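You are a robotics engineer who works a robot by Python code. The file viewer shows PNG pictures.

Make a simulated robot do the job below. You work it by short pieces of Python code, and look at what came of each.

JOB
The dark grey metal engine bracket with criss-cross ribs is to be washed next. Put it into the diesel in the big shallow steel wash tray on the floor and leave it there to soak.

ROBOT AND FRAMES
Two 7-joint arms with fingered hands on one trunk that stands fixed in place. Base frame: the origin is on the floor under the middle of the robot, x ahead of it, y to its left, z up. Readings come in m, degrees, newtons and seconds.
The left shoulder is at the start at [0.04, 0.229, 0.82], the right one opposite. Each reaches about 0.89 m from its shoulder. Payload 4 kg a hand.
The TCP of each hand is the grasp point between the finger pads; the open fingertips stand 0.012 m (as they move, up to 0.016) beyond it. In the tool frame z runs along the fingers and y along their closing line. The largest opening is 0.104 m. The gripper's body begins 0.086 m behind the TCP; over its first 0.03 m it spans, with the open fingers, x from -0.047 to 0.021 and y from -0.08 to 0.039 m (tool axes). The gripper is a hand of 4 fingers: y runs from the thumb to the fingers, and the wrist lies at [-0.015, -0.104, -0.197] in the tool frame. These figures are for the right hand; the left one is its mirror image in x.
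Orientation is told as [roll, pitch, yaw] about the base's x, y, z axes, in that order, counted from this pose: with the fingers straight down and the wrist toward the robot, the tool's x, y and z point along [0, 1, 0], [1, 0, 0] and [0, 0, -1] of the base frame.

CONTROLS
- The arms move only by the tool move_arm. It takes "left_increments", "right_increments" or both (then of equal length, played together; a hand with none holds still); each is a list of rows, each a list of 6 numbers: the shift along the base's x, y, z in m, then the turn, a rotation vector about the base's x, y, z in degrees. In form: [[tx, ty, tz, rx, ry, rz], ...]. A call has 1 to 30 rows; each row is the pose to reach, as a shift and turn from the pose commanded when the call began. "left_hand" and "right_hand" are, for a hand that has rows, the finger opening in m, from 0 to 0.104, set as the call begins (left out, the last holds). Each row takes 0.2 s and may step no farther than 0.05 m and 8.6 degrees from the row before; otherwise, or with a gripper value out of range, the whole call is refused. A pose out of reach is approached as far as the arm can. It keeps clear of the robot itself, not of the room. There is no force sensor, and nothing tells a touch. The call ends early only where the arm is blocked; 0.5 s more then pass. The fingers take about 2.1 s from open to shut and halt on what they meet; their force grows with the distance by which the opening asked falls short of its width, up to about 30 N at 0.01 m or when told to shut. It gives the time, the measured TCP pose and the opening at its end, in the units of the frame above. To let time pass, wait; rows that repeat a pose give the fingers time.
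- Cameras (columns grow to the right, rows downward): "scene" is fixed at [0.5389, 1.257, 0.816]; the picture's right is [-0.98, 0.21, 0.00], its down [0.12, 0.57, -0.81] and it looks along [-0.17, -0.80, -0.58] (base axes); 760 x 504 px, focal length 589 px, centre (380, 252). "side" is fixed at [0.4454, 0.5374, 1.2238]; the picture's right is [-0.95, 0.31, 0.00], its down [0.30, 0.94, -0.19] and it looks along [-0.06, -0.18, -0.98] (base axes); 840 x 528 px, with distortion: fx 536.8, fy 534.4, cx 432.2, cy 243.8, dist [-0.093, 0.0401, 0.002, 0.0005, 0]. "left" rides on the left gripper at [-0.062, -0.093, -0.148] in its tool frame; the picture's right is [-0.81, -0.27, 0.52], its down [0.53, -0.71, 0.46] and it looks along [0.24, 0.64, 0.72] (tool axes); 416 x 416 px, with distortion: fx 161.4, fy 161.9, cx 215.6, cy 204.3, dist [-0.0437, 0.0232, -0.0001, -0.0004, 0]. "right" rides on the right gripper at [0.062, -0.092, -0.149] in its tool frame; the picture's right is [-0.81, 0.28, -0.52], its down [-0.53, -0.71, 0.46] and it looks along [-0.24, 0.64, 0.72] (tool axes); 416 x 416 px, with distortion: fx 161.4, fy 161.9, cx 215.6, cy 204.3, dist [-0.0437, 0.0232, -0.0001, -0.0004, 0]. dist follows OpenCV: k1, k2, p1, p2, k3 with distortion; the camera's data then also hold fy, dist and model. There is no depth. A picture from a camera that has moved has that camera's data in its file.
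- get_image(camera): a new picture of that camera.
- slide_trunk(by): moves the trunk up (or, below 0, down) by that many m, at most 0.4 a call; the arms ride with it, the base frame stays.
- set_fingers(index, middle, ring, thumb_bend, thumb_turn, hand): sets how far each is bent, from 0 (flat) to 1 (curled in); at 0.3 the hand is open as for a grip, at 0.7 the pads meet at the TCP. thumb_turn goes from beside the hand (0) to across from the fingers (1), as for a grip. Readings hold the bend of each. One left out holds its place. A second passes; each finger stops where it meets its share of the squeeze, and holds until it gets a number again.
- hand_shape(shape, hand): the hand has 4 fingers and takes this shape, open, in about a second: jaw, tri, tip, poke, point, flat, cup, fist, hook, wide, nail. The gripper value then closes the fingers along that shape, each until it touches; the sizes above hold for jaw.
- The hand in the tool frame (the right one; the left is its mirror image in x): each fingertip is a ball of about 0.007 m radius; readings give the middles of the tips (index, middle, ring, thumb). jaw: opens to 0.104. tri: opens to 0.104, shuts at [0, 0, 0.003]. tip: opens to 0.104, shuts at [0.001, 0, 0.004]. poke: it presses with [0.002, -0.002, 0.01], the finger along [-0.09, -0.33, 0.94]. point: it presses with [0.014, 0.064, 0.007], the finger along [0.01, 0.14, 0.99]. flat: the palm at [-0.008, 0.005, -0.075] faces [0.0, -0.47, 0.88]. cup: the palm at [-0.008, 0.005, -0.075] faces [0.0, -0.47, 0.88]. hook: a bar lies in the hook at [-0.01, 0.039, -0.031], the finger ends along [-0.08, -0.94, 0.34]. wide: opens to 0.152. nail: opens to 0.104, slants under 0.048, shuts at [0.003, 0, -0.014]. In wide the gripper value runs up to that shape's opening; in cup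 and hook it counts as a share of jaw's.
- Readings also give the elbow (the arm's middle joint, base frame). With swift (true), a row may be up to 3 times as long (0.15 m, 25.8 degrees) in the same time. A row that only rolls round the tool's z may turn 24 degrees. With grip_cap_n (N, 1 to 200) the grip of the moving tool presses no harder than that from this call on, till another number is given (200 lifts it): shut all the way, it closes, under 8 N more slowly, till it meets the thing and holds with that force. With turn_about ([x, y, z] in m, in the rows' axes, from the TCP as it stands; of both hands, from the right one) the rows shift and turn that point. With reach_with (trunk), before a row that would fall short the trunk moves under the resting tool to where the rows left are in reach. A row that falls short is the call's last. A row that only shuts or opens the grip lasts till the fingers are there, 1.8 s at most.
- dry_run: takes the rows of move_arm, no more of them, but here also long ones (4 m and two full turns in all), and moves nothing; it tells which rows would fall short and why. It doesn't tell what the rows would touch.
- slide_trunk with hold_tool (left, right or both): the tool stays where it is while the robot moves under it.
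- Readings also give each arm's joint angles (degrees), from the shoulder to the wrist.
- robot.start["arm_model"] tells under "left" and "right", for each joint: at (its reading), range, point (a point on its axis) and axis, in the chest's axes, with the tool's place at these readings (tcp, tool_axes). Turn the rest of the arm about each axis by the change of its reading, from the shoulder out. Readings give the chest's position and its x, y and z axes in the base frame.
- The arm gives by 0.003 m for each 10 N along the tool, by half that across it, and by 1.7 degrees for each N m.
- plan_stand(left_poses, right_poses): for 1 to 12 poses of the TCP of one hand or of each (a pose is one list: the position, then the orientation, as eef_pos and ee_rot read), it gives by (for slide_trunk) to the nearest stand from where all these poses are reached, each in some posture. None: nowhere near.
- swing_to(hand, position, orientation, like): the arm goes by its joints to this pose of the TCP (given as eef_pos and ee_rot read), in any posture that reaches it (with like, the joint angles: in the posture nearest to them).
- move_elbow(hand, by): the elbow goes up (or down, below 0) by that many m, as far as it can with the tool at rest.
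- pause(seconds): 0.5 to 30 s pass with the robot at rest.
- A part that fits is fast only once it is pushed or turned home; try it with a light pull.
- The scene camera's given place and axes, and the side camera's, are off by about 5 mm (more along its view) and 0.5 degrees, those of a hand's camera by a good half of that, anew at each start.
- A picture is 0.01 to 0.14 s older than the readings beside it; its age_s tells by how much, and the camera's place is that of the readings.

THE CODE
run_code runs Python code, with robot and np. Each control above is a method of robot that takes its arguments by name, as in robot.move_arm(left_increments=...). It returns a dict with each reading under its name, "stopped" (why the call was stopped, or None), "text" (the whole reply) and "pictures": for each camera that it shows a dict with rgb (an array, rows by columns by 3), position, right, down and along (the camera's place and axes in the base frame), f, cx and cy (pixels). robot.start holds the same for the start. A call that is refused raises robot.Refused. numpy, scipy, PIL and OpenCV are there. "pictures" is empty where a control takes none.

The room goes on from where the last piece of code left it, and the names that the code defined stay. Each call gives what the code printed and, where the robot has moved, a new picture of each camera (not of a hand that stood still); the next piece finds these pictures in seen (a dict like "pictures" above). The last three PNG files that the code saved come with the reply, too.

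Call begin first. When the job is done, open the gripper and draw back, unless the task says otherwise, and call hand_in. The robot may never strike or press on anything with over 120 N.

Request:
begin()

```text
The code runs in /workdir/runs/start0.
t: 0.0
left_eef_pos: [0.365, 0.4216, 0.4129]
left_ee_rot: [0.1, 0.0, 0.0]
left_finger_gap: 0.1038
left_shape: jaw
left_bend: [0.3, 0.3, 0.3, 0.3, 0.97]
left_fingertips: [[-0.005, 0.0572, 0.0029], [0.0106, 0.0586, 0.004], [0.0286, 0.0599, -0.0003], [-0.0001, -0.059, 0.0019]]
left_joint angles: [-29.2, 39.5, 21.3, 124.8, 39.5, -62.9, 8.5]
left_elbow: [-0.0625, 0.4585, 0.577]
right_eef_pos: [0.6283, 0.0113, 0.4382]
right_ee_rot: [0.0, 0.0, 0.0]
right_finger_gap: 0.1038
right_shape: jaw
right_bend: [0.3, 0.3, 0.3, 0.3, 0.97]
right_fingertips: [[0.0061, 0.0571, 0.0031], [-0.0115, 0.0587, 0.0045], [-0.0285, 0.0586, -0.0002], [0.0005, -0.0596, 0.0024]]
right_joint angles: [58.6, 11.3, -73.0, 77.3, -155.8, 74.3, -115.1]
right_elbow: [0.3355, -0.2692, 0.6473]
trunk travel left (down, up): [-0.025, 0.482]
chest position: [0.0102, 0.0001, 0.8197]
chest axes: [[0.9999, 0.0004, -0.0133], [-0.0004, 1.0, 0.0], [0.0133, 0.0, 0.9999]]
at 0 s; pictures: scene, right, left, side
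```

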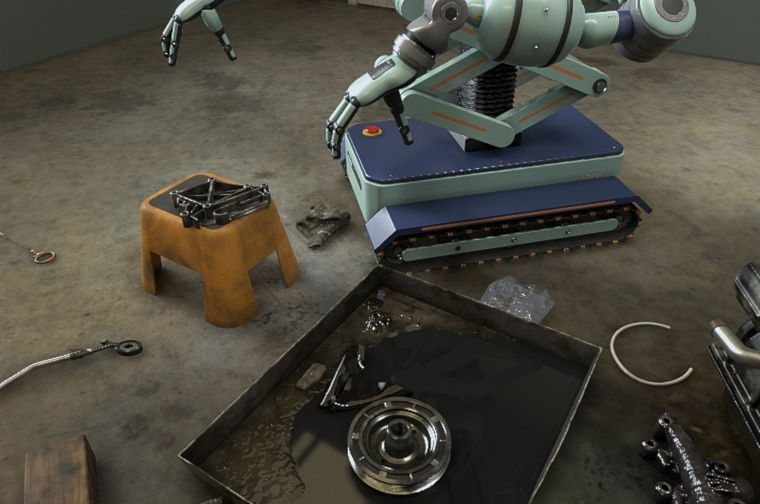

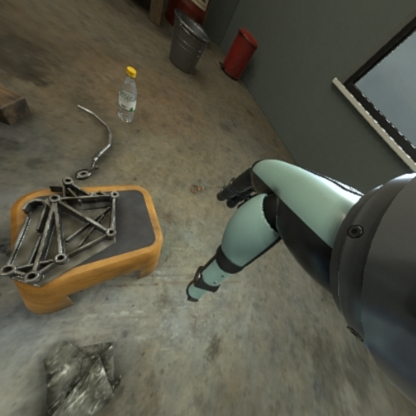

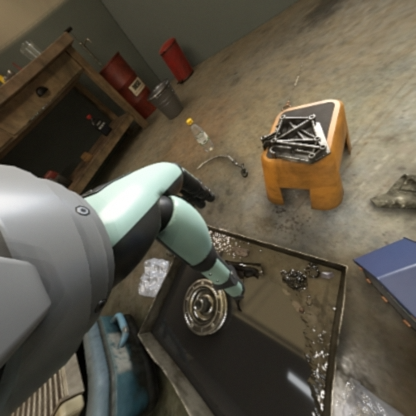

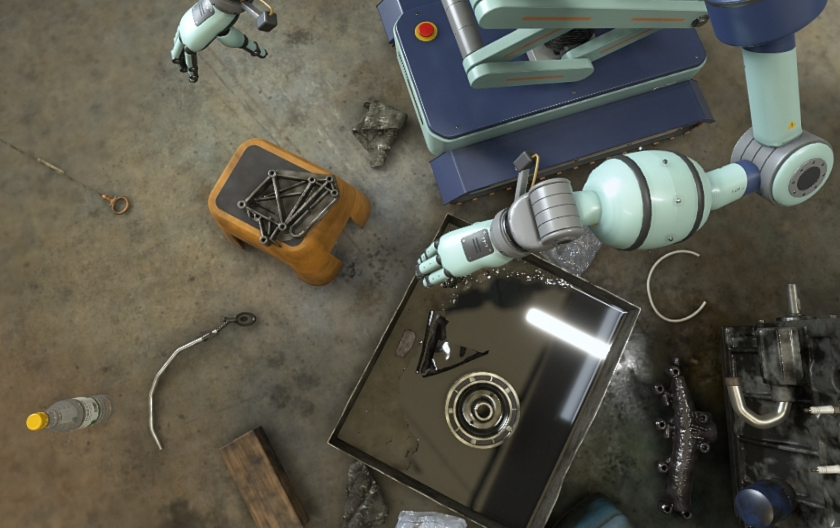

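```python
import numpy as np, cv2
from PIL import Image
P = robot.start['pictures']
for k,v in P.items():
    print(k, {a:(b if a!='rgb' else b.shape) for a,b in v.items()})
print({k:v for k,v in robot.start.items() if k not in ('pictures','text')})
def crop(img, x0,y0,x1,y1,s,name):
    im = Image.fromarray(img[y0:y1,x0:x1]).resize(((x1-x0)*s,(y1-y0)*s), Image.BICUBIC)
    im.save(name)
crop(P['side']['rgb'],200,130,380,290,6,'a.png')
crop(P['scene']['rgb'],130,160,310,335,6,'b.png')
crop(P['side']['rgb'],310,190,670,528,3,'c.png')
```

```text
scene {'position': array([0.5389, 1.257 , 0.816 ]), 'right': array([-0.9779,  0.2092,  0.    ]), 'down': array([ 0.1215,  0.5679, -0.8141]), 'along': array([-0.1703, -0.7961, -0.5807]), 'f': 589.1, 'cx': 380.0, 'cy': 252.0, 'age_s': 0.04, 'rgb': (504, 760, 3)}
right {'position': array([0.5352, 0.0734, 0.5875]), 'right': array([ 0.2758, -0.8102,  0.5172]), 'down': array([-0.7135, -0.5331, -0.4546]), 'along': array([ 0.6441, -0.2437, -0.7251]), 'f': 161.4, 'cx': 215.6, 'cy': 204.3, 'fy': 161.9, 'dist': array([-0.0437,  0.0232, -0.0001, -0.0004,  0.    ]), 'model': 'radial', 'age_s': 0.046, 'rgb': (416, 416, 3)}
left {'position': array([0.2736, 0.359 , 0.5611]), 'right': array([-0.2747, -0.8115, -0.5158]), 'down': array([-0.7146,  0.5312, -0.4552]), 'along': array([ 0.6433,  0.2436, -0.7258]), 'f': 161.4, 'cx': 215.6, 'cy': 204.3, 'fy': 161.9, 'dist': array([-0.0437,  0.0232, -0.0001, -0.0004,  0.    ]), 'model': 'radial', 'age_s': 0.032, 'rgb': (416, 416, 3)}
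side {'position': array([0.4454, 0.5374, 1.2238]), 'right': array([-0.9518,  0.3067,  0.    ]), 'down': array([ 0.3013,  0.9351, -0.1867]), 'along': array([-0.0573, -0.1777, -0.9824]), 'f': 536.8, 'cx': 432.2, 'cy': 243.8, 'fy': 534.4, 'dist': array([-0.093 ,  0.0401,  0.002 ,  0.0005,  0.    ]), 'model': 'radial', 'age_s': 0.047, 'rgb': (528, 840, 3)}
{'stopped': None, 't': 0.0, 'left_eef_pos': [0.365, 0.4216, 0.4129], 'left_ee_rot': [0.1, 0.0, 0.0], 'left_finger_gap': 0.1038, 'left_shape': 'jaw', 'left_bend': [0.3, 0.3, 0.3, 0.3, 0.97], 'left_fingertips': [[-0.005, 0.0572, 0.0029], [0.0106, 0.0586, 0.004], [0.0286, 0.0599, -0.0003], [-0.0001, -0.059, 0.0019]], 'left_joint angles': [-29.2, 39.5, 21.3, 124.8, 39.5, -62.9, 8.5], 'left_elbow': [-0.0625, 0.4585, 0.577], 'right_eef_pos': [0.6283, 0.0113, 0.4382], 'right_ee_rot': [0.0, 0.0, 0.0], 'right_finger_gap': 0.1038, 'right_shape': 'jaw', 'right_bend': [0.3, 0.3, 0.3, 0.3, 0.97], 'right_fingertips': [[0.0061, 0.0571, 0.0031], [-0.0115, 0.0587, 0.0045], [-0.0285, 0.0586, -0.0002], [0.0005, -0.0596, 0.0024]], 'right_joint angles': [58.6, 11.3, -73.0, 77.3, -155.8, 74.3, -115.1], 'right_elbow': [0.3355, -0.2692, 0.6473], 'trunk travel left (down, up)': [-0.025, 0.482], 'chest position': [0.0102, 0.0001, 0.8197], 'chest axes': [[0.9999, 0.0004, -0.0133], [-0.0004, 1.0, 0.0], [0.0133, 0.0, 0.9999]], 'arm_model': {'left': {'at': [-29.15, 39.5, 21.34, 124.76, 39.54, -62.89, 8.53], 'range': [[-66.0, 170.0], [-23.0, 147.0], [-147.0, 147.0], [2.0, 144.0], [-164.0, 164.0], [-115.0, 115.0], [-172.0, 172.0]], 'point': [[0.0291, 0.1579, 0.0007], [0.0291, 0.2289, 0.0007], [-0.0089, 0.2946, -0.0694], [-0.0691, 0.4565, -0.2404], [0.0361, 0.464, -0.2423], [0.2448, 0.4357, -0.2015], [0.279, 0.4358, -0.2445]], 'axis': [[0.0, -1.0, 0.0], [0.8797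, 0.0, -0.4755], [0.3669, -0.6361, 0.6788], [0.0384, -0.7187, -0.6942], [-0.9728, 0.1319, -0.1904], [-0.1158, -0.9889, -0.0934], [-0.6218, -0.0012, 0.7832]], 'slides': [False, False, False, False, False, False, False], 'tcp': [0.3542, 0.421, -0.396], 'tool_axes': [[-0.0004, 1.0, 0.0012], [0.9997, 0.0003, 0.0252], [0.0252, 0.0012, -0.9997]]}, 'right': {'at': [58.61, 11.26, -73.0, 77.31, -155.83, 74.33, -115.07], 'range': [[-66.0, 170.0], [-23.0, 147.0], [-147.0, 147.0], [2.0, 144.0], [-164.0, 164.0], [-115.0, 115.0], [-172.0, 172.0]], 'point': [[0.0291, -0.1579, 0.0007], [0.0291, -0.2289, 0.0007], [0.1163, -0.2491, -0.0509], [0.3292, -0.2677, -0.1666], [0.4014, -0.1917, -0.1782], [0.506, -0.0046, -0.169], [0.5403, -0.0046, -0.212]], 'axis': [[0.0, -1.0, 0.0], [-0.5094, 0.0, -0.8605], [0.8439, -0.1953, -0.4996], [0.438, -0.2868, 0.852], [0.4876, 0.872, 0.0429], [-0.7089, 0.424, -0.5636], [0.6225, 0.0002, -0.7827]], 'slides': [False, False, False, False, False, False, False], 'tcp': [0.6156, 0.0104, -0.3635], 'tool_axes': [[0.0001, 1.0, 0.0004], [0.9997, -0.0002, 0.0261], [0.0261, 0.0004, -0.9997]]}}}
at 0 s; pictures: a.png, b.png, c.png
```

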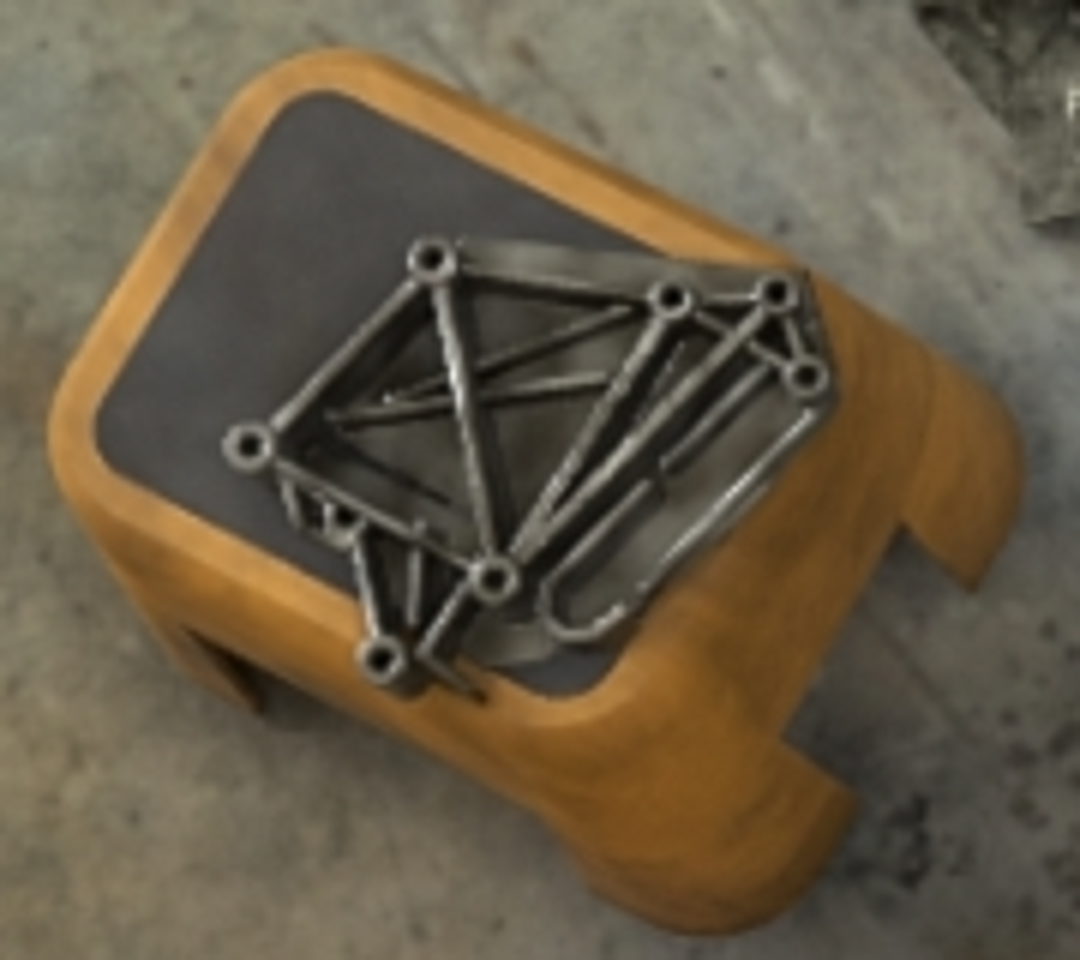

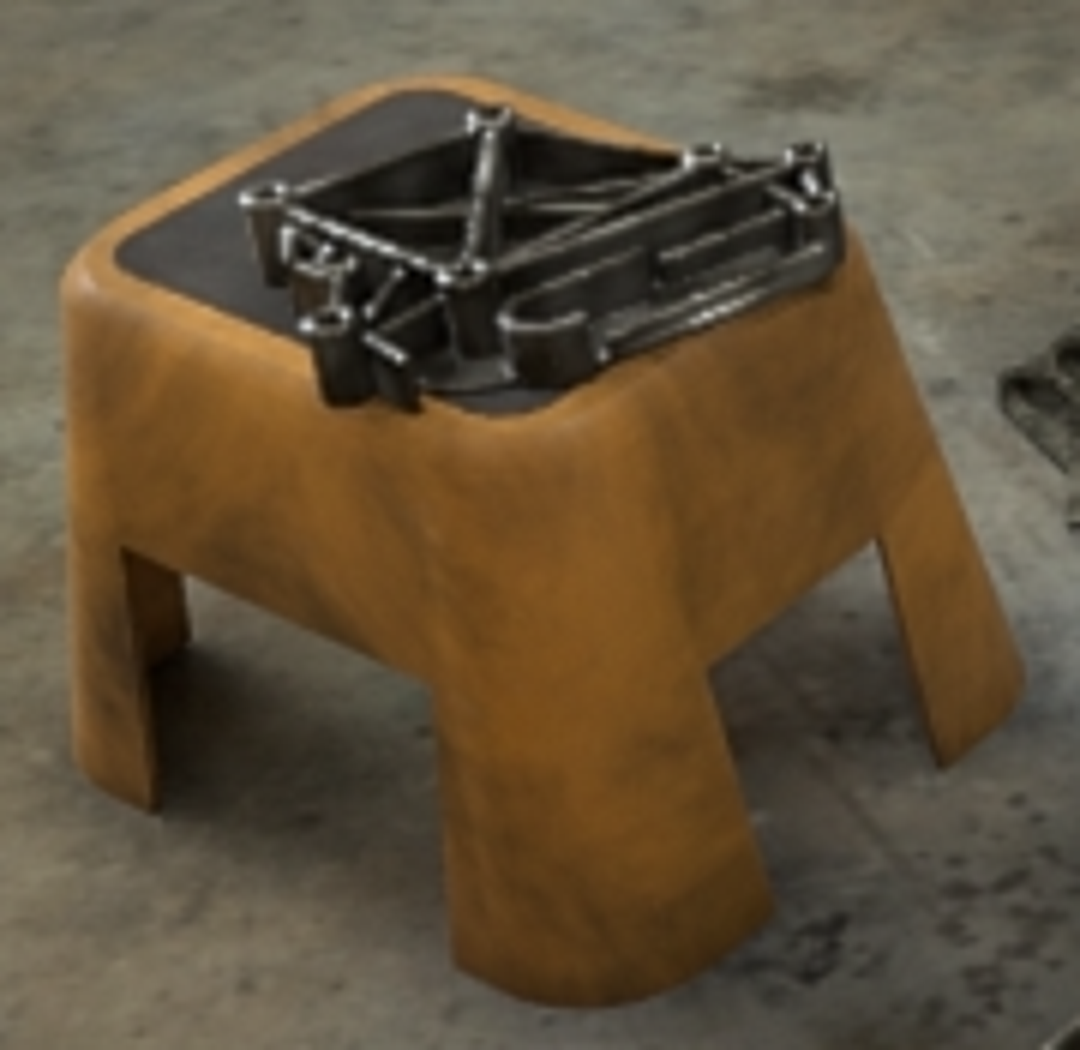

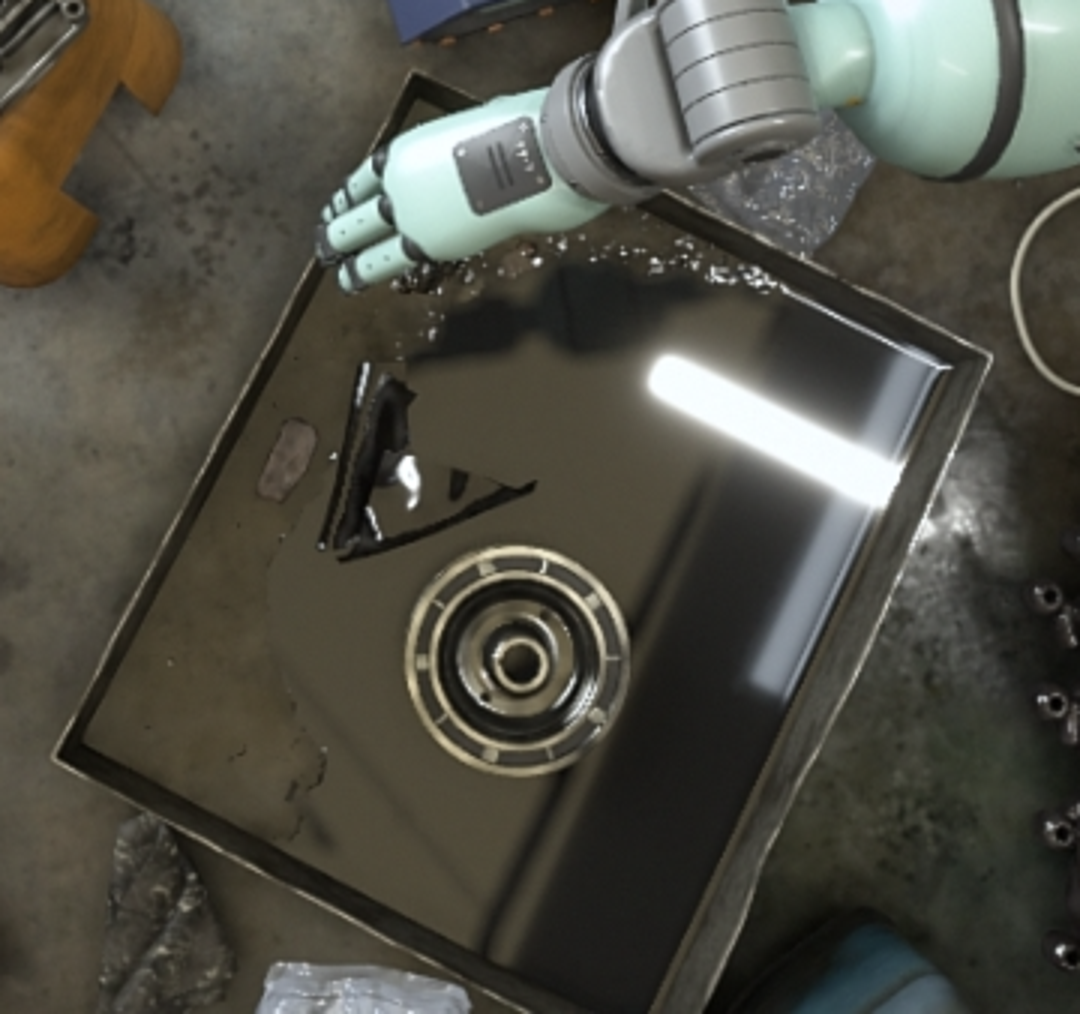

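```python
def ray(cam,u,v):
    fx=cam['f']; fy=cam.get('fy',fx)
    K=np.array([[fx,0,cam['cx']],[0,fy,cam['cy']],[0,0,1]])
    d=cam.get('dist',None)
    if d is None: d=np.zeros(5)
    p=cv2.undistortPointsIter(np.array([[[u,v]]],float),K,np.array(d,float),None,None,(cv2.TERM_CRITERIA_COUNT|cv2.TERM_CRITERIA_EPS,100,1e-9))[0,0]
    r=p[0]*np.array(cam['right'])+p[1]*np.array(cam['down'])+np.array(cam['along'])
    return np.array(cam['position']), r/np.linalg.norm(r)
def tri(*obs):
    A=np.zeros((3,3));b=np.zeros(3);R=[]
    for cam,u,v in obs:
        o,r=ray(cam,u,v);M=np.eye(3)-np.outer(r,r);A+=M;b+=M@o;R.append((o,M))
    p=np.linalg.solve(A,b)
    return p,[float(np.linalg.norm(M@(p-o))) for o,M in R]
def onz(cam,u,v,z):
    o,r=ray(cam,u,v);return o+r*(z-o[2])/r[2]
def proj(cam,p):
    p=np.atleast_2d(np.array(p,float))-np.array(cam['position'])
    q=np.stack([p@np.array(cam['right']),p@np.array(cam['down']),p@np.array(cam['along'])],1)
    fx=cam['f']; fy=cam.get('fy',fx)
    K=np.array([[fx,0,cam['cx']],[0,fy,cam['cy']],[0,0,1]])
    d=cam.get('dist',None)
    if d is None: d=np.zeros(5)
    return cv2.projectPoints(q,np.zeros(3),np.zeros(3),K,np.array(d,float))[0][:,0]
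def un(X,Y,x0,y0,s): return x0+(X+.5)/s-.5, y0+(Y+.5)/s-.5
np.set_printoptions(precision=4,suppress=True)
pts={'A':((432,260),(490,120)),'B':((247,446),(265,195)),'C':((493,579),(462,272)),'D':((380,657),(328,320)),'E':((671,298),(703,154)),'F':((775,291),(805,153)),'G':((806,375),(815,198))}
BO={}
for k,(a,b) in pts.items():
    p,e=tri((P['side'],*un(*a,200,130,6)),(P['scene'],*un(*b,130,160,6)));BO[k]=p
    print(k,p,np.round(e,4))
print('stool pad corners')
for a,b in [((322,92),(420,92)),((100,440),(118,255)),((560,695),(505,412))]:
    print(tri((P['side'],*un(*a,200,130,6)),(P['scene'],*un(*b,130,160,6))))
print('tray')
for a,b in [((413,72),(379,265)),((992,355),(601,348)),((55,758),(179,455))]:
    print(tri((P['side'],*un(*a,310,190,3)),(P['scene'],*b)))
print('wheel',tri((P['side'],*un(519,662,310,190,3)),(P['scene'],399,427)))
crop(P['right']['rgb'],0,160,180,330,6,'a.png')
crop(P['left']['rgb'],245,85,365,215,8,'b.png')
crop(P['scene']['rgb'],170,250,620,504,3,'c.png')
```

```text
A [0.6493 0.1246 0.227 ] [0.0058 0.0058]
B [0.7214 0.1682 0.23  ] [0.0052 0.0052]
C [0.6555 0.2367 0.2324] [0.0054 0.0054]
D [0.6976 0.2486 0.2269] [0.005 0.005]
E [0.5779 0.1614 0.2255] [0.0059 0.0059]
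F [0.5442 0.1702 0.2269] [0.0054 0.0054]
G [0.5425 0.2005 0.2261] [0.0055 0.0055]
stool pad corners
(array([0.6787, 0.0414, 0.1976]), [0.0077789821997234455, 0.007778982199723328])
(array([0.7783, 0.1378, 0.1962]), [0.0053953290456337875, 0.005395329045633803])
(array([0.6488, 0.2717, 0.2005]), [0.0032711867927381843, 0.0032711867927382138])
tray
(array([0.3275, 0.2722, 0.0638]), [0.0028600174741904437, 0.002860017474190614])
(array([-0.0063,  0.6015,  0.0679]), [0.002314433422454714, 0.002314433422454627])
(array([0.718 , 0.6639, 0.0552]), [0.0021086494969995897, 0.002108649496999494])
wheel (array([0.3882, 0.6973, 0.074 ]), [0.0011991481867845986, 0.0011991481867847256])
at 0 s; pictures: a.png, b.png, c.png
```

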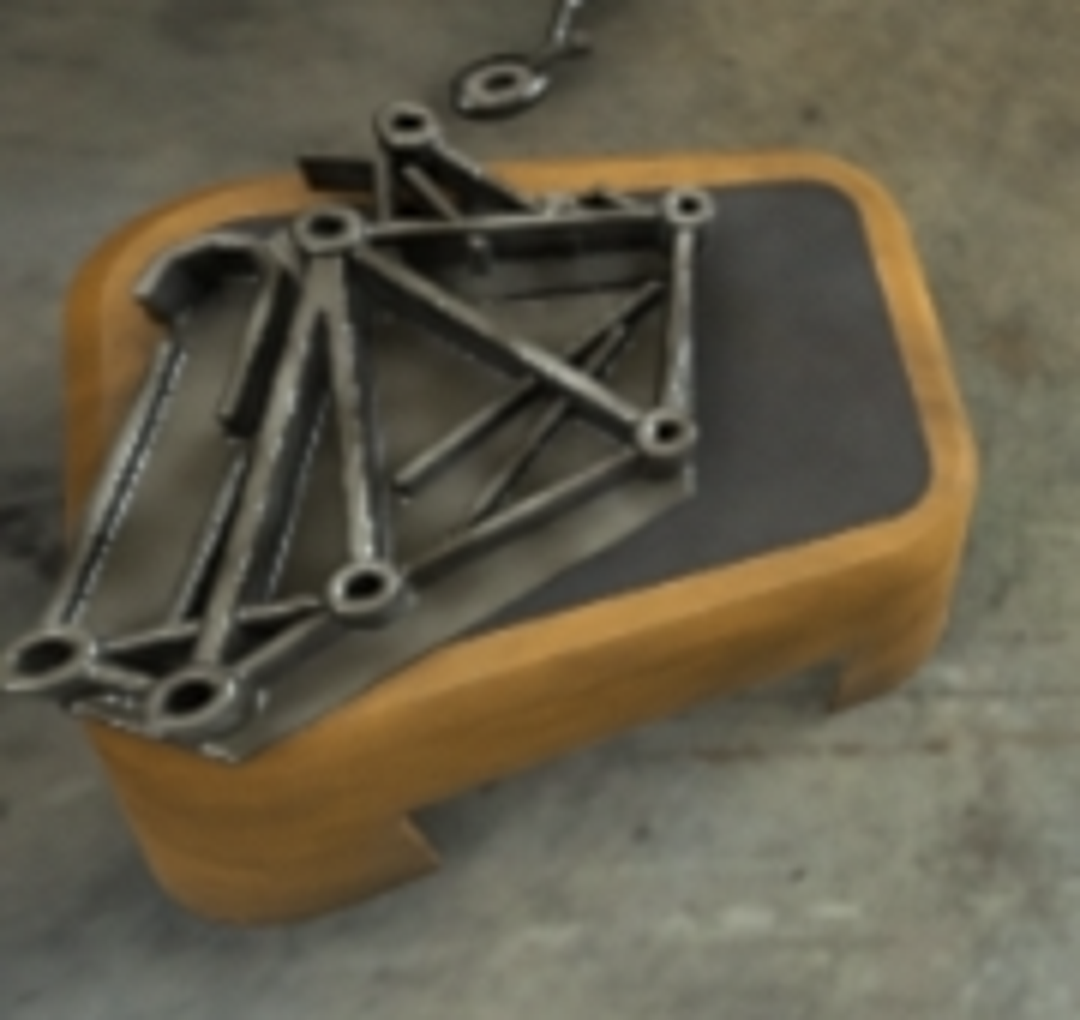

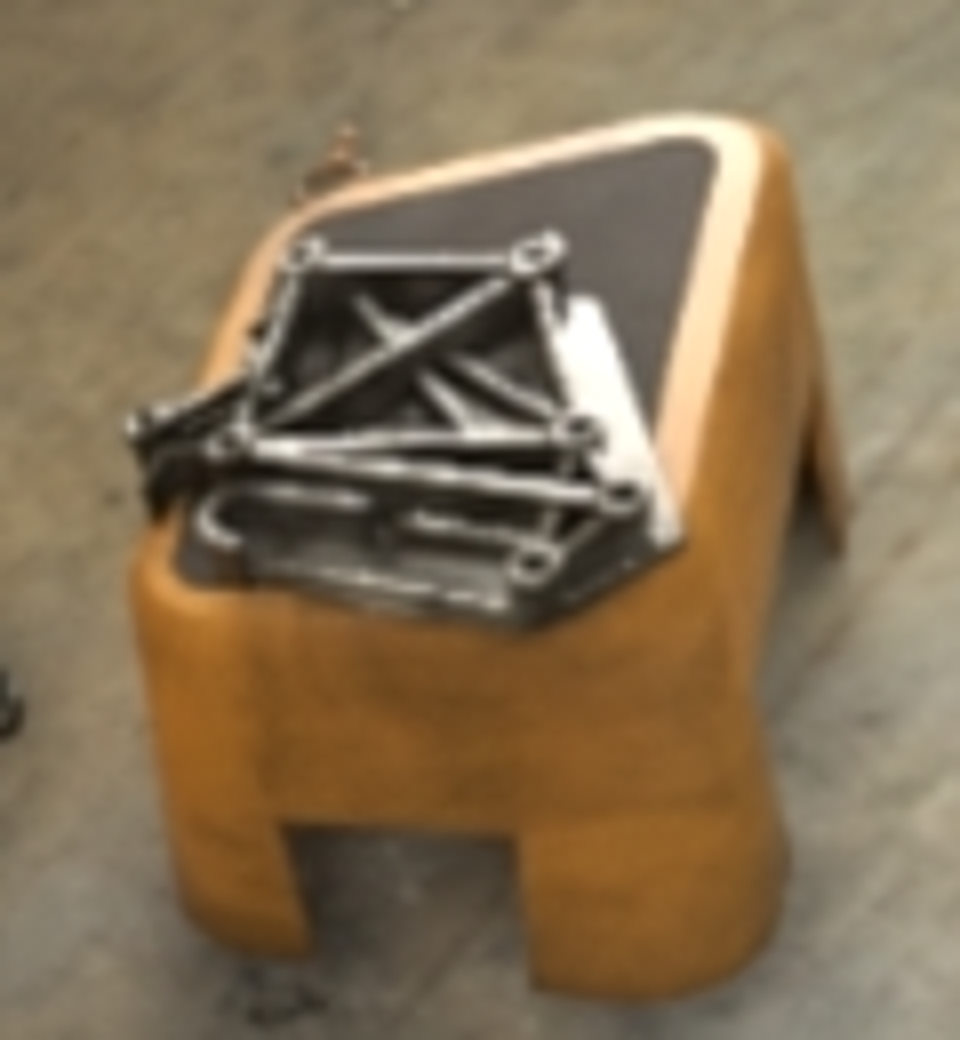

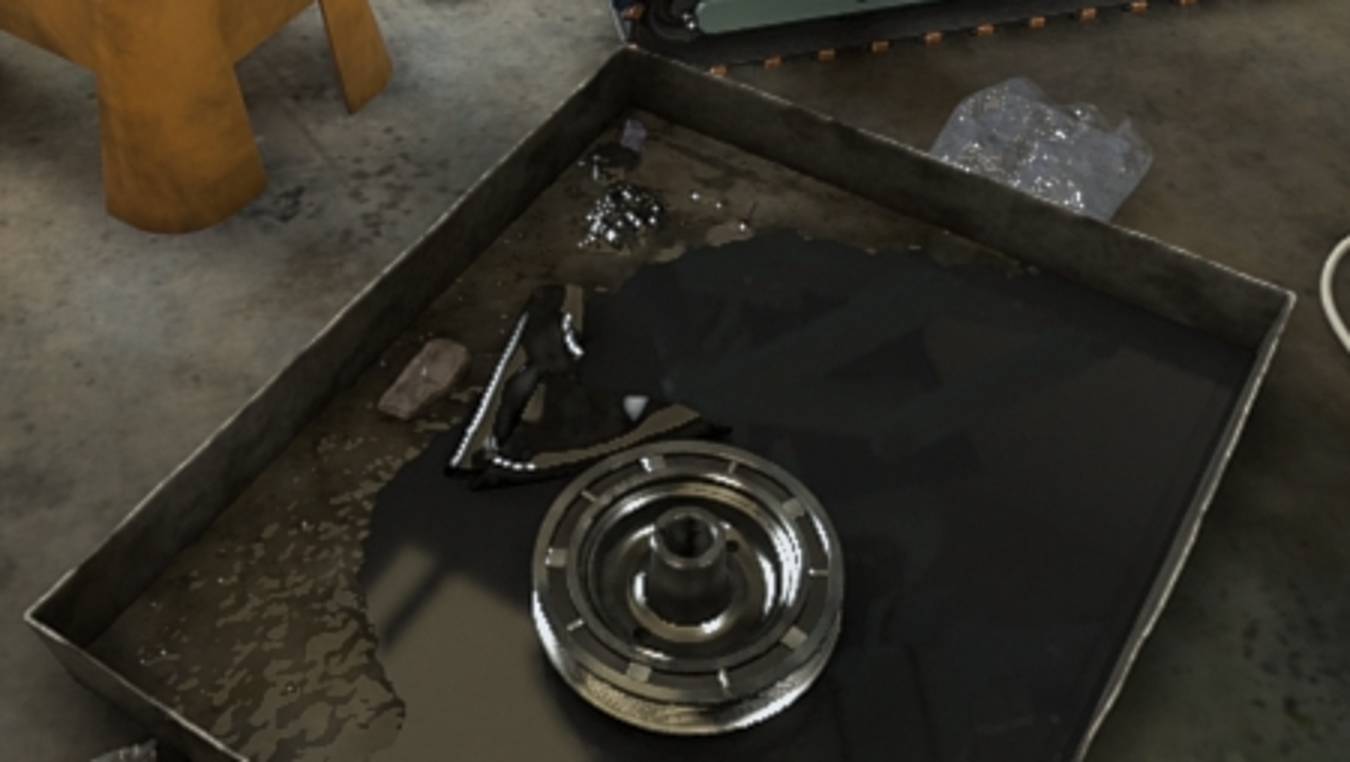

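```python
from scipy.spatial.transform import Rotation as Rot
def ortho(cam,xr,yr,z,res,name=None,grid=0.02):
    # image: up = +x, left = +y
    xs=np.arange(xr[1],xr[0],-res); ys=np.arange(yr[1],yr[0],-res)
    X,Y=np.meshgrid(xs,ys,indexing='ij')
    uv=proj(cam,np.stack([X.ravel(),Y.ravel(),np.full(X.size,z)],1)).reshape(X.shape+(2,)).astype(np.float32)
    im=cv2.remap(np.ascontiguousarray(cam['rgb']),uv[...,0],uv[...,1],cv2.INTER_CUBIC)
    if grid:
        for x in np.arange(np.ceil(xr[0]/grid)*grid,xr[1],grid):
            r=int(round((xr[1]-x)/res)); cv2.putText(im,'%.2f'%x,(0,r),0,0.4,(255,255,0),1)
            for y in np.arange(np.ceil(yr[0]/grid)*grid,yr[1],grid):
                c=int(round((yr[1]-y)/res)); cv2.circle(im,(c,r),1,(0,255,255),-1)
        for y in np.arange(np.ceil(yr[0]/grid)*grid,yr[1],grid):
            c=int(round((yr[1]-y)/res)); cv2.putText(im,'%.2f'%y,(c-14,12),0,0.4,(255,255,0),1)
    if name: Image.fromarray(im).save(name)
    return im
ortho(P['side'],(-0.05,0.78),(0.22,1.02),0.015,0.0009,'a.png',0.05)
ortho(P['scene'],(-0.05,0.78),(0.22,1.02),0.015,0.0009,'b.png',0.05)
ortho(P['side'],(0.51,0.76),(0.08,0.30),0.228,0.00025,'c.png',0.02)
for yaw in (-59,-30,0,30):
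    print(yaw,robot.plan_stand(left_poses=[[0.64,0.18,0.21,0,0,-59],[0.64,0.18,0.32,0,0,-59],[0.22,0.58,0.02,0,0,yaw]])['text'])
```

```text
-59 by: None
-30 by: None
0 by: None
30 by: None
at 0 s; pictures: scene, side, a.png, b.png, c.png
```

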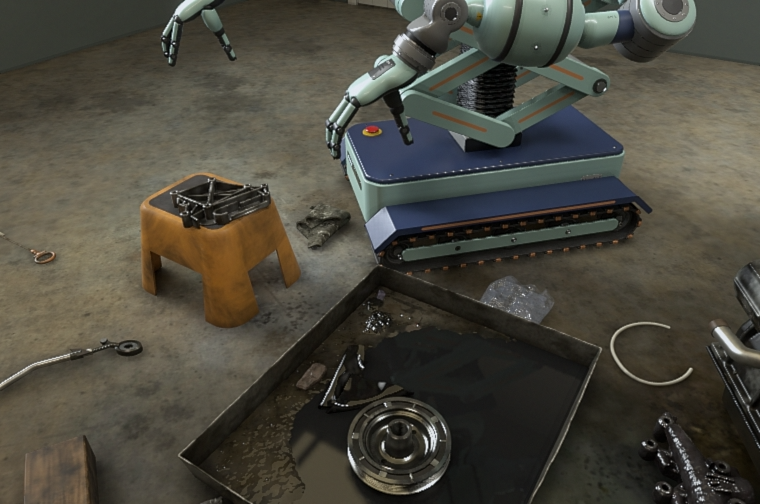

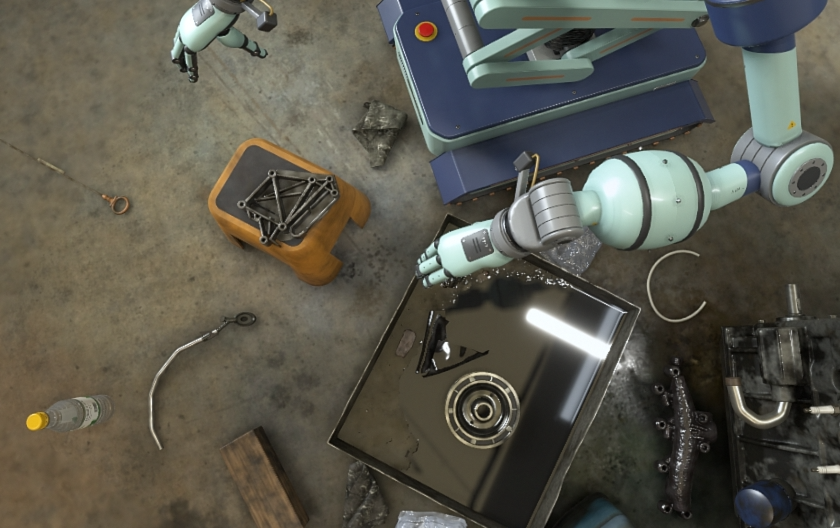

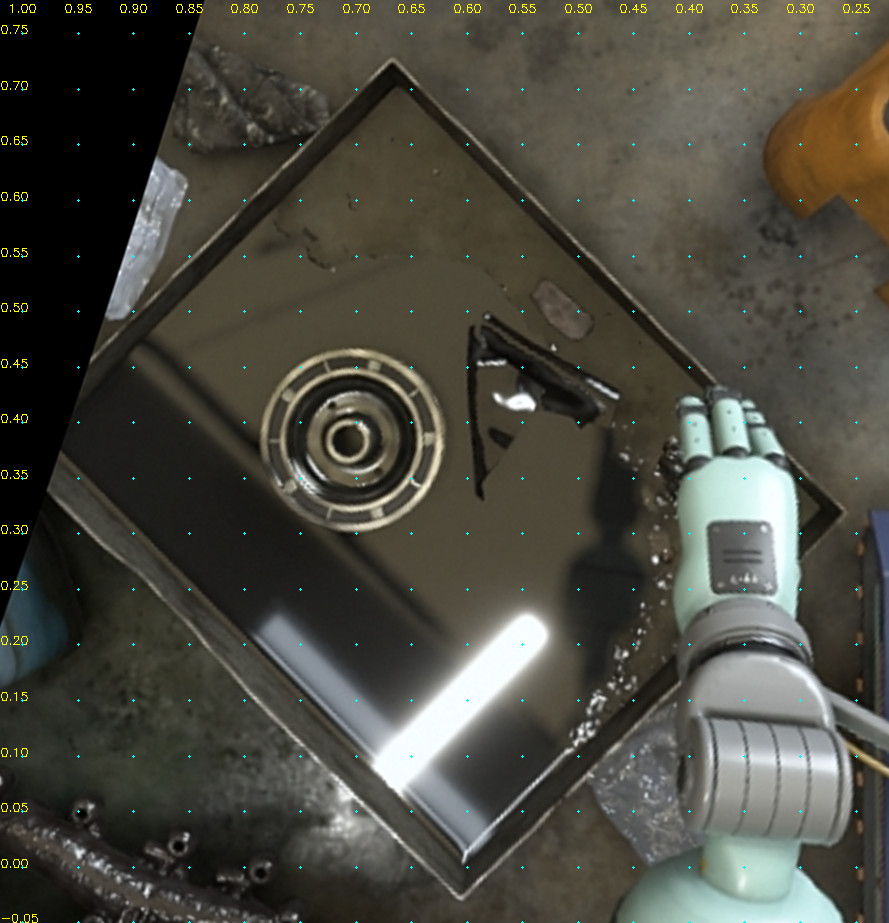

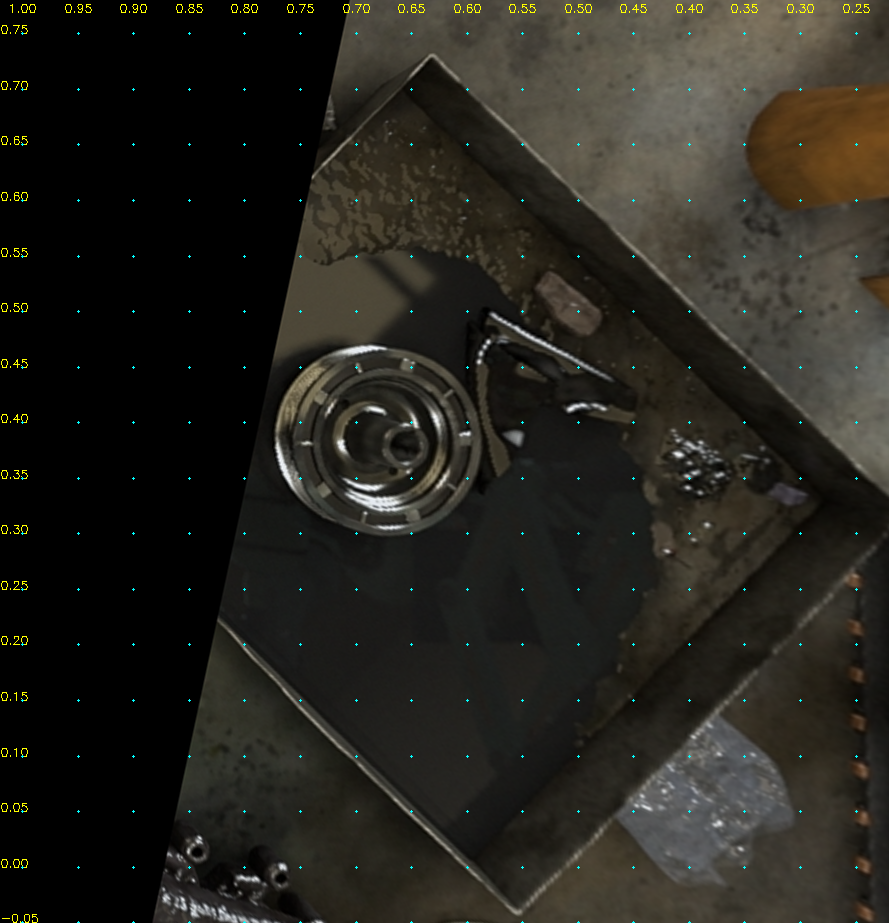

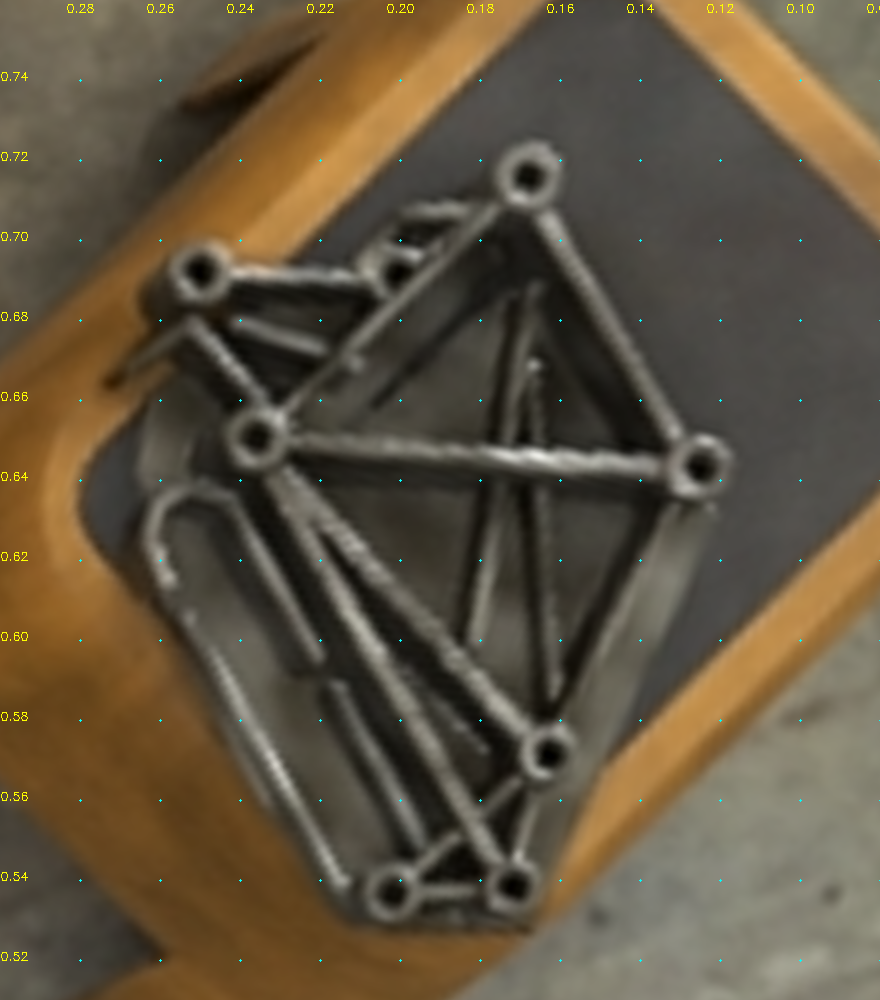

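```python
am=robot.start['arm_model']['left']
pt=np.array(am['point'])
print(np.linalg.norm(pt[3]-pt[1]),np.linalg.norm(pt[5]-pt[3]),np.linalg.norm(pt[6]-pt[5]),np.linalg.norm(np.array(am['tcp'])-pt[5]))
for yaw in (-90,-59,-45,-30,0,30,45,60,90):
    print('grasp',yaw,robot.plan_stand(left_poses=[[0.635,0.18,0.21,0,0,yaw]])['text'])
for pos in ([0.22,0.58,0.02],[0.2,0.56,0.02],[0.24,0.54,0.02]):
  for yaw in (0,30,60,90):
    print(pos,yaw,robot.plan_stand(left_poses=[pos+[0,0,yaw]])['text'])
```

```text
0.34579504045026443 0.3169843213788341 0.05494224240054278 0.22363966553364367
grasp -90 by: None
grasp -59 by: None
grasp -45 by: None
grasp -30 by: None
grasp 0 by: None
grasp 30 by: None
grasp 45 by: None
grasp 60 by: None
grasp 90 by: None
[0.22, 0.58, 0.02] 0 by: None
[0.22, 0.58, 0.02] 30 by: None
[0.22, 0.58, 0.02] 60 by: None
[0.22, 0.58, 0.02] 90 by: None
[0.2, 0.56, 0.02] 0 by: None
[0.2, 0.56, 0.02] 30 by: None
[0.2, 0.56, 0.02] 60 by: None
[0.2, 0.56, 0.02] 90 by: None
[0.24, 0.54, 0.02] 0 by: None
[0.24, 0.54, 0.02] 30 by: None
[0.24, 0.54, 0.02] 60 by: None
[0.24, 0.54, 0.02] 90 by: None
at 0 s; pictures: scene, side
```

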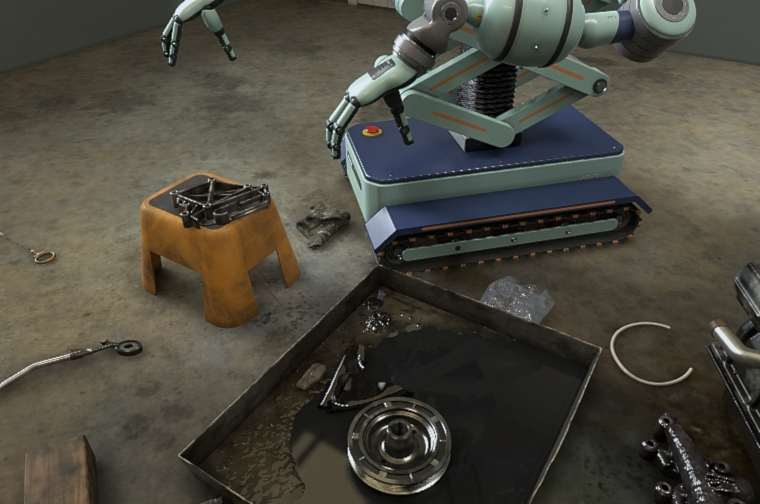

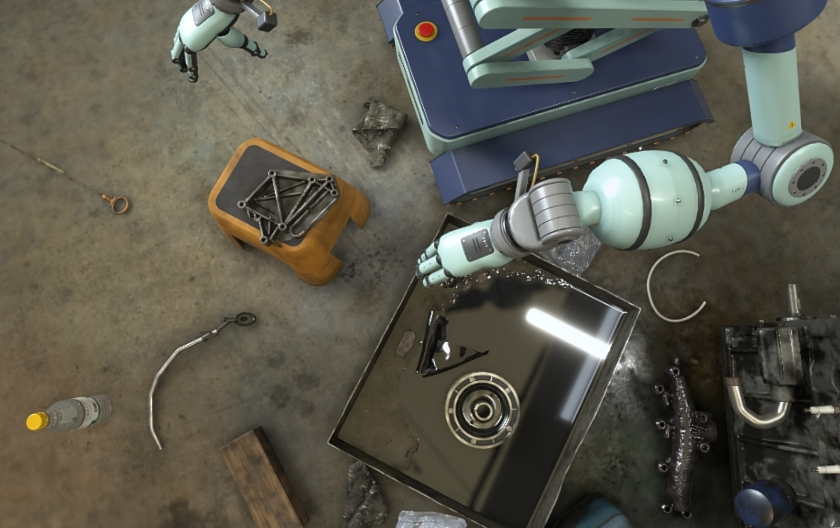

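```python
cur=np.array(robot.start['left_eef_pos'])
def dr(pos,rv):
    r=robot.dry_run(left_increments=[list(np.array(pos)-cur)+list(rv)])
    print(pos,rv,r['text'],'\n')
print(robot.plan_stand(left_poses=[[0.365,0.42,0.41,0,0,0]])['text'])
print(robot.plan_stand(left_poses=[[0.55,0.25,0.35,0,0,0]])['text'])
dr([0.635,0.18,0.21],[0,0,0])
dr([0.635,0.18,0.21],[0,0,-59])
dr([0.635,0.18,0.21],[0,-15,0])
dr([0.22,0.58,0.02],[0,0,60])
dr([0.22,0.58,0.02],[0,0,0])
dr([0.22,0.58,0.06],[0,0,60])
```

```text
by: 0.0
by: 0.0
[0.635, 0.18, 0.21] [0, 0, 0] every row is in reach
left fingertips at the last pose, as now bent (base frame): [[0.692, 0.174, 0.208], [0.693, 0.191, 0.207], [0.694, 0.208, 0.211], [0.575, 0.18, 0.209]] 

[0.635, 0.18, 0.21] [0, 0, -59] left hand would fall short: row 1 (row 1: the arm is stretched; short by 0.03 m and 4.0 degrees; no clear posture reaches the last pose from here; with reach_with the robot looks for a place from which the rows are in reach)
left fingertips at the last pose, as now bent (base frame): [[0.659, 0.127, 0.208], [0.674, 0.135, 0.207], [0.689, 0.143, 0.211], [0.604, 0.23, 0.209]] 

[0.635, 0.18, 0.21] [0, -15, 0] every row is in reach
left fingertips at the last pose, as now bent (base frame): [[0.691, 0.174, 0.223], [0.693, 0.191, 0.223], [0.692, 0.208, 0.227], [0.578, 0.18, 0.194]] 

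[0.22, 0.58, 0.02] [0, 0, 60] left hand would fall short: row 1 (row 1: the arm is stretched; short by 0.006 m and 1.0 degrees; no clear posture reaches the last pose from here; with reach_with the robot looks for a place from which the rows are in reach)
left fingertips at the last pose, as now bent (base frame): [[0.254, 0.627, 0.018], [0.239, 0.636, 0.017], [0.225, 0.646, 0.021], [0.19, 0.528, 0.019]] 

[0.22, 0.58, 0.02] [0, 0, 0] left hand would fall short: row 1 (row 1: the arm is stretched; short by 0.05 m and 0.0 degrees; no clear posture reaches the last pose from here; with reach_with the robot looks for a place from which the rows are in reach)
left fingertips at the last pose, as now bent (base frame): [[0.277, 0.574, 0.018], [0.278, 0.591, 0.017], [0.279, 0.608, 0.021], [0.16, 0.58, 0.019]] 

[0.22, 0.58, 0.06] [0, 0, 60] every row is in reach
left fingertips at the last pose, as now bent (base frame): [[0.254, 0.627, 0.058], [0.239, 0.636, 0.057], [0.225, 0.646, 0.061], [0.19, 0.528, 0.059]]
at 0 s; pictures: scene, side
```

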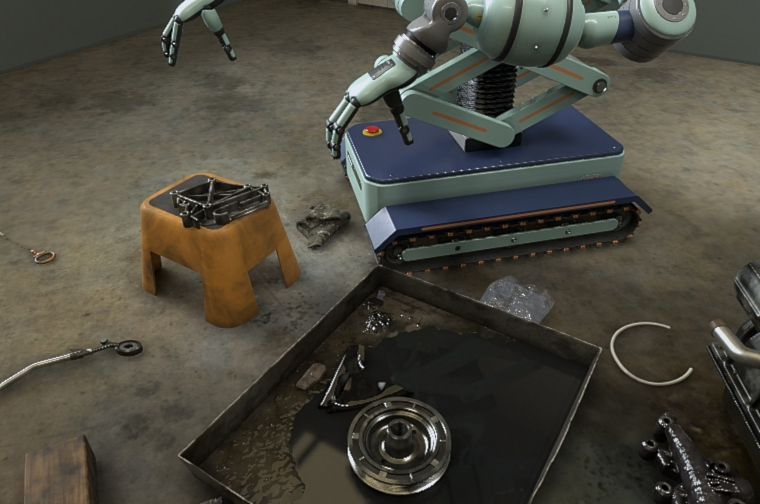

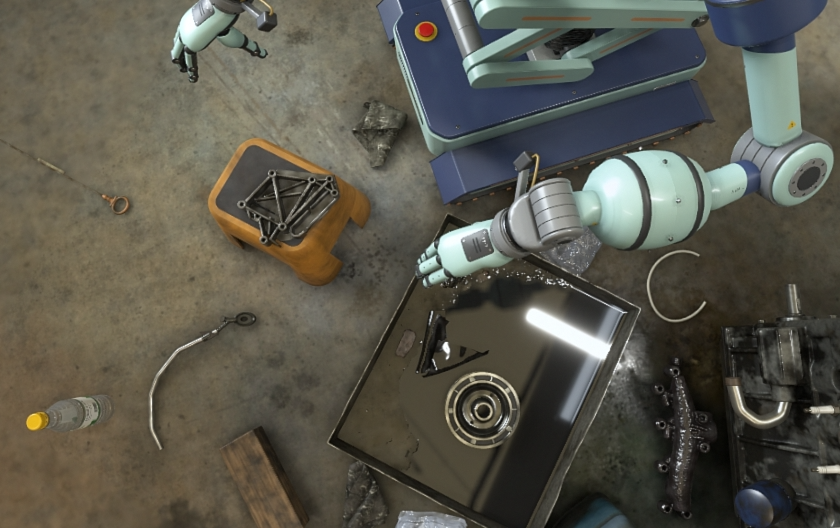

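```python
R0=np.array([[0,1,0],[1,0,0],[0,0,-1]],float).T
st=robot.start
def E(rpy): return Rot.from_euler('xyz',rpy,degrees=True)
def pose(h): return np.array(st[h+'_eef_pos']),E(st[h+'_ee_rot'])
def rows_to(h,pos,R,step=0.025,astep=5,start=None):
    p0,r0=pose(h)
    d=np.array(pos)-p0; rv=(R*r0.inv()).as_rotvec(degrees=True)
    n=int(max(1,np.ceil(np.linalg.norm(d)/step),np.ceil(np.linalg.norm(rv)/astep)))
    return [list(d*i/n)+list(rv*i/n) for i in range(1,n+1)]
def show(h):
    print(h,'t',st['t'],'pos',st[h+'_eef_pos'],'rot',st[h+'_ee_rot'],'gap',st[h+'_finger_gap'],'stopped',st['stopped'],'\n  q',st[h+'_joint angles'],'elbow',st[h+'_elbow'])
def go(h,pos,R,step=0.025,astep=5,**kw):
    global st
    rows=rows_to(h,pos,R,step,astep)
    assert len(rows)<=30,len(rows)
    st=robot.move_arm(**{h+'_increments':rows},**kw)
    show(h)
    return st
st=robot.slide_trunk(by=-0.025)
print(st['text'])
go('right',[0.56,-0.09,0.33],E([0,0,30]))
```

```text
t: 1.0
left_eef_pos: [0.3656, 0.4209, 0.3911]
left_ee_rot: [0.1, 0.0, 0.0]
left_finger_gap: 0.1038
left_shape: jaw
left_bend: [0.3, 0.3, 0.3, 0.3, 0.97]
left_fingertips: [[-0.005, 0.0572, 0.0029], [0.0106, 0.0586, 0.004], [0.0286, 0.0599, -0.0003], [-0.0001, -0.059, 0.0019]]
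left_joint angles: [-29.0, 39.5, 21.1, 124.5, 39.4, -62.7, 8.5]
left_elbow: [-0.0622, 0.4588, 0.5572]
right_eef_pos: [0.627, 0.0113, 0.4144]
right_ee_rot: [0.0, 0.1, 0.0]
right_finger_gap: 0.1038
right_shape: jaw
right_bend: [0.3, 0.3, 0.3, 0.3, 0.97]
right_fingertips: [[0.0061, 0.0571, 0.0031], [-0.0115, 0.0587, 0.0045], [-0.0285, 0.0586, -0.0002], [0.0005, -0.0596, 0.0024]]
right_joint angles: [58.5, 11.2, -73.1, 77.0, -155.9, 74.1, -115.0]
right_elbow: [0.3411, -0.269, 0.6241]
trunk travel left (down, up): [0.0, 0.507]
chest position: [0.0111, 0.0008, 0.7975]
chest axes: [[0.9999, 0.0004, -0.0134], [-0.0004, 1.0, -0.0001], [0.0134, 0.0001, 0.9999]]
right t 3.5 pos [0.5589, -0.092, 0.331] rot [0.0, -0.2, 29.8] gap 0.1038 stopped None 
  q [54.3, 34.7, -83.8, 90.9, -144.5, 44.9, -139.0] elbow [0.2852, -0.4004, 0.6234]
at 4 s; pictures: scene, right, left, side
```

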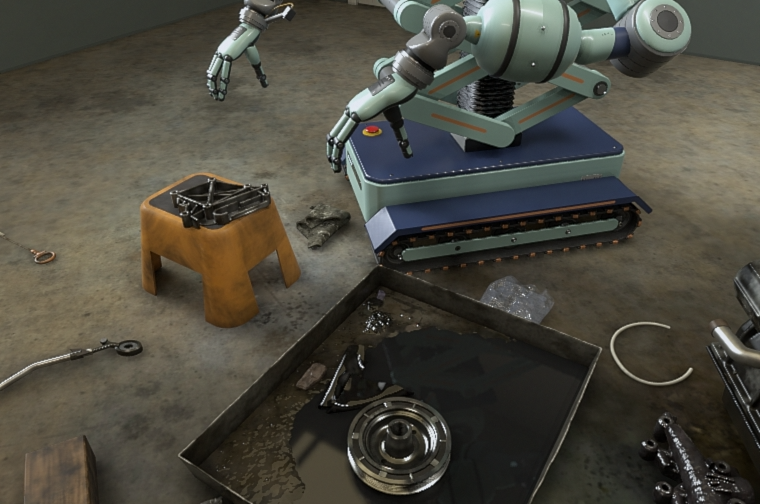

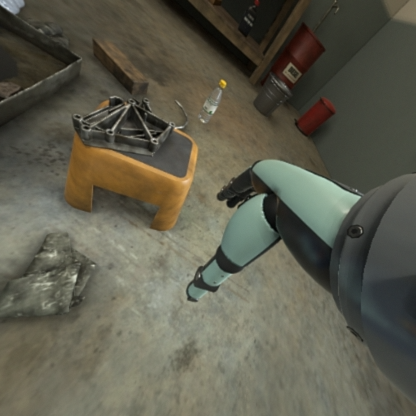

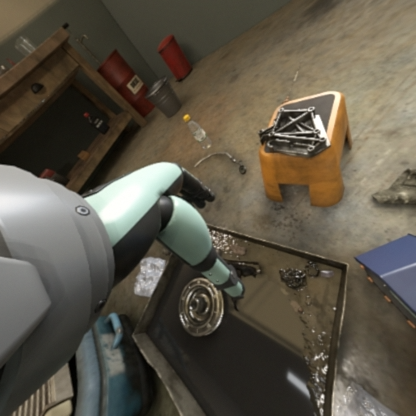

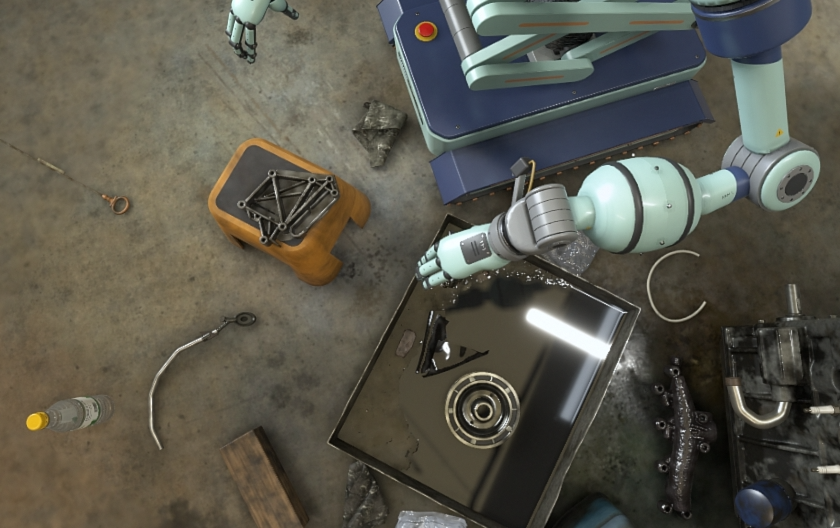

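```python
R1=seen['right']
go('left',[0.60,0.31,0.33],E([0,0,-10]))
go('left',[0.62,0.29,0.275],E([0,0,-10]))
L1=robot.get_image(camera='left')['pictures']['left']
uv=proj(L1,list(BO.values()));print(uv)
c=uv.mean(0).astype(int)
crop(L1['rgb'],max(0,c[0]-95),max(0,c[1]-85),min(416,c[0]+85),c[1]+85,6,'a.png');print(c)
crop(R1['rgb'],60,80,200,180,8,'b.png')
```

```text
left t 6.7 pos [0.6002, 0.3085, 0.3287] rot [-0.1, 0.1, -10.1] gap 0.1039 stopped None 
  q [21.1, 27.2, -14.8, 82.6, 30.9, -59.8, -0.5] elbow [0.1778, 0.3801, 0.5184]
left t 7.8 pos [0.6192, 0.2911, 0.2753] rot [-0.1, 0.1, -10.2] gap 0.1039 stopped None 
  q [24.2, 22.2, -17.4, 69.7, 29.0, -51.1, -3.5] elbow [0.1998, 0.3564, 0.5151]
[[316.24   152.9774]
 [259.1925 152.4626]
 [249.0204 202.2545]
 [230.4192 193.1145]
 [343.2316 202.7283]
 [369.0178 229.3597]
 [343.8953 250.6604]]
[301 197]
at 8 s; pictures: scene, left, side, a.png, b.png
```

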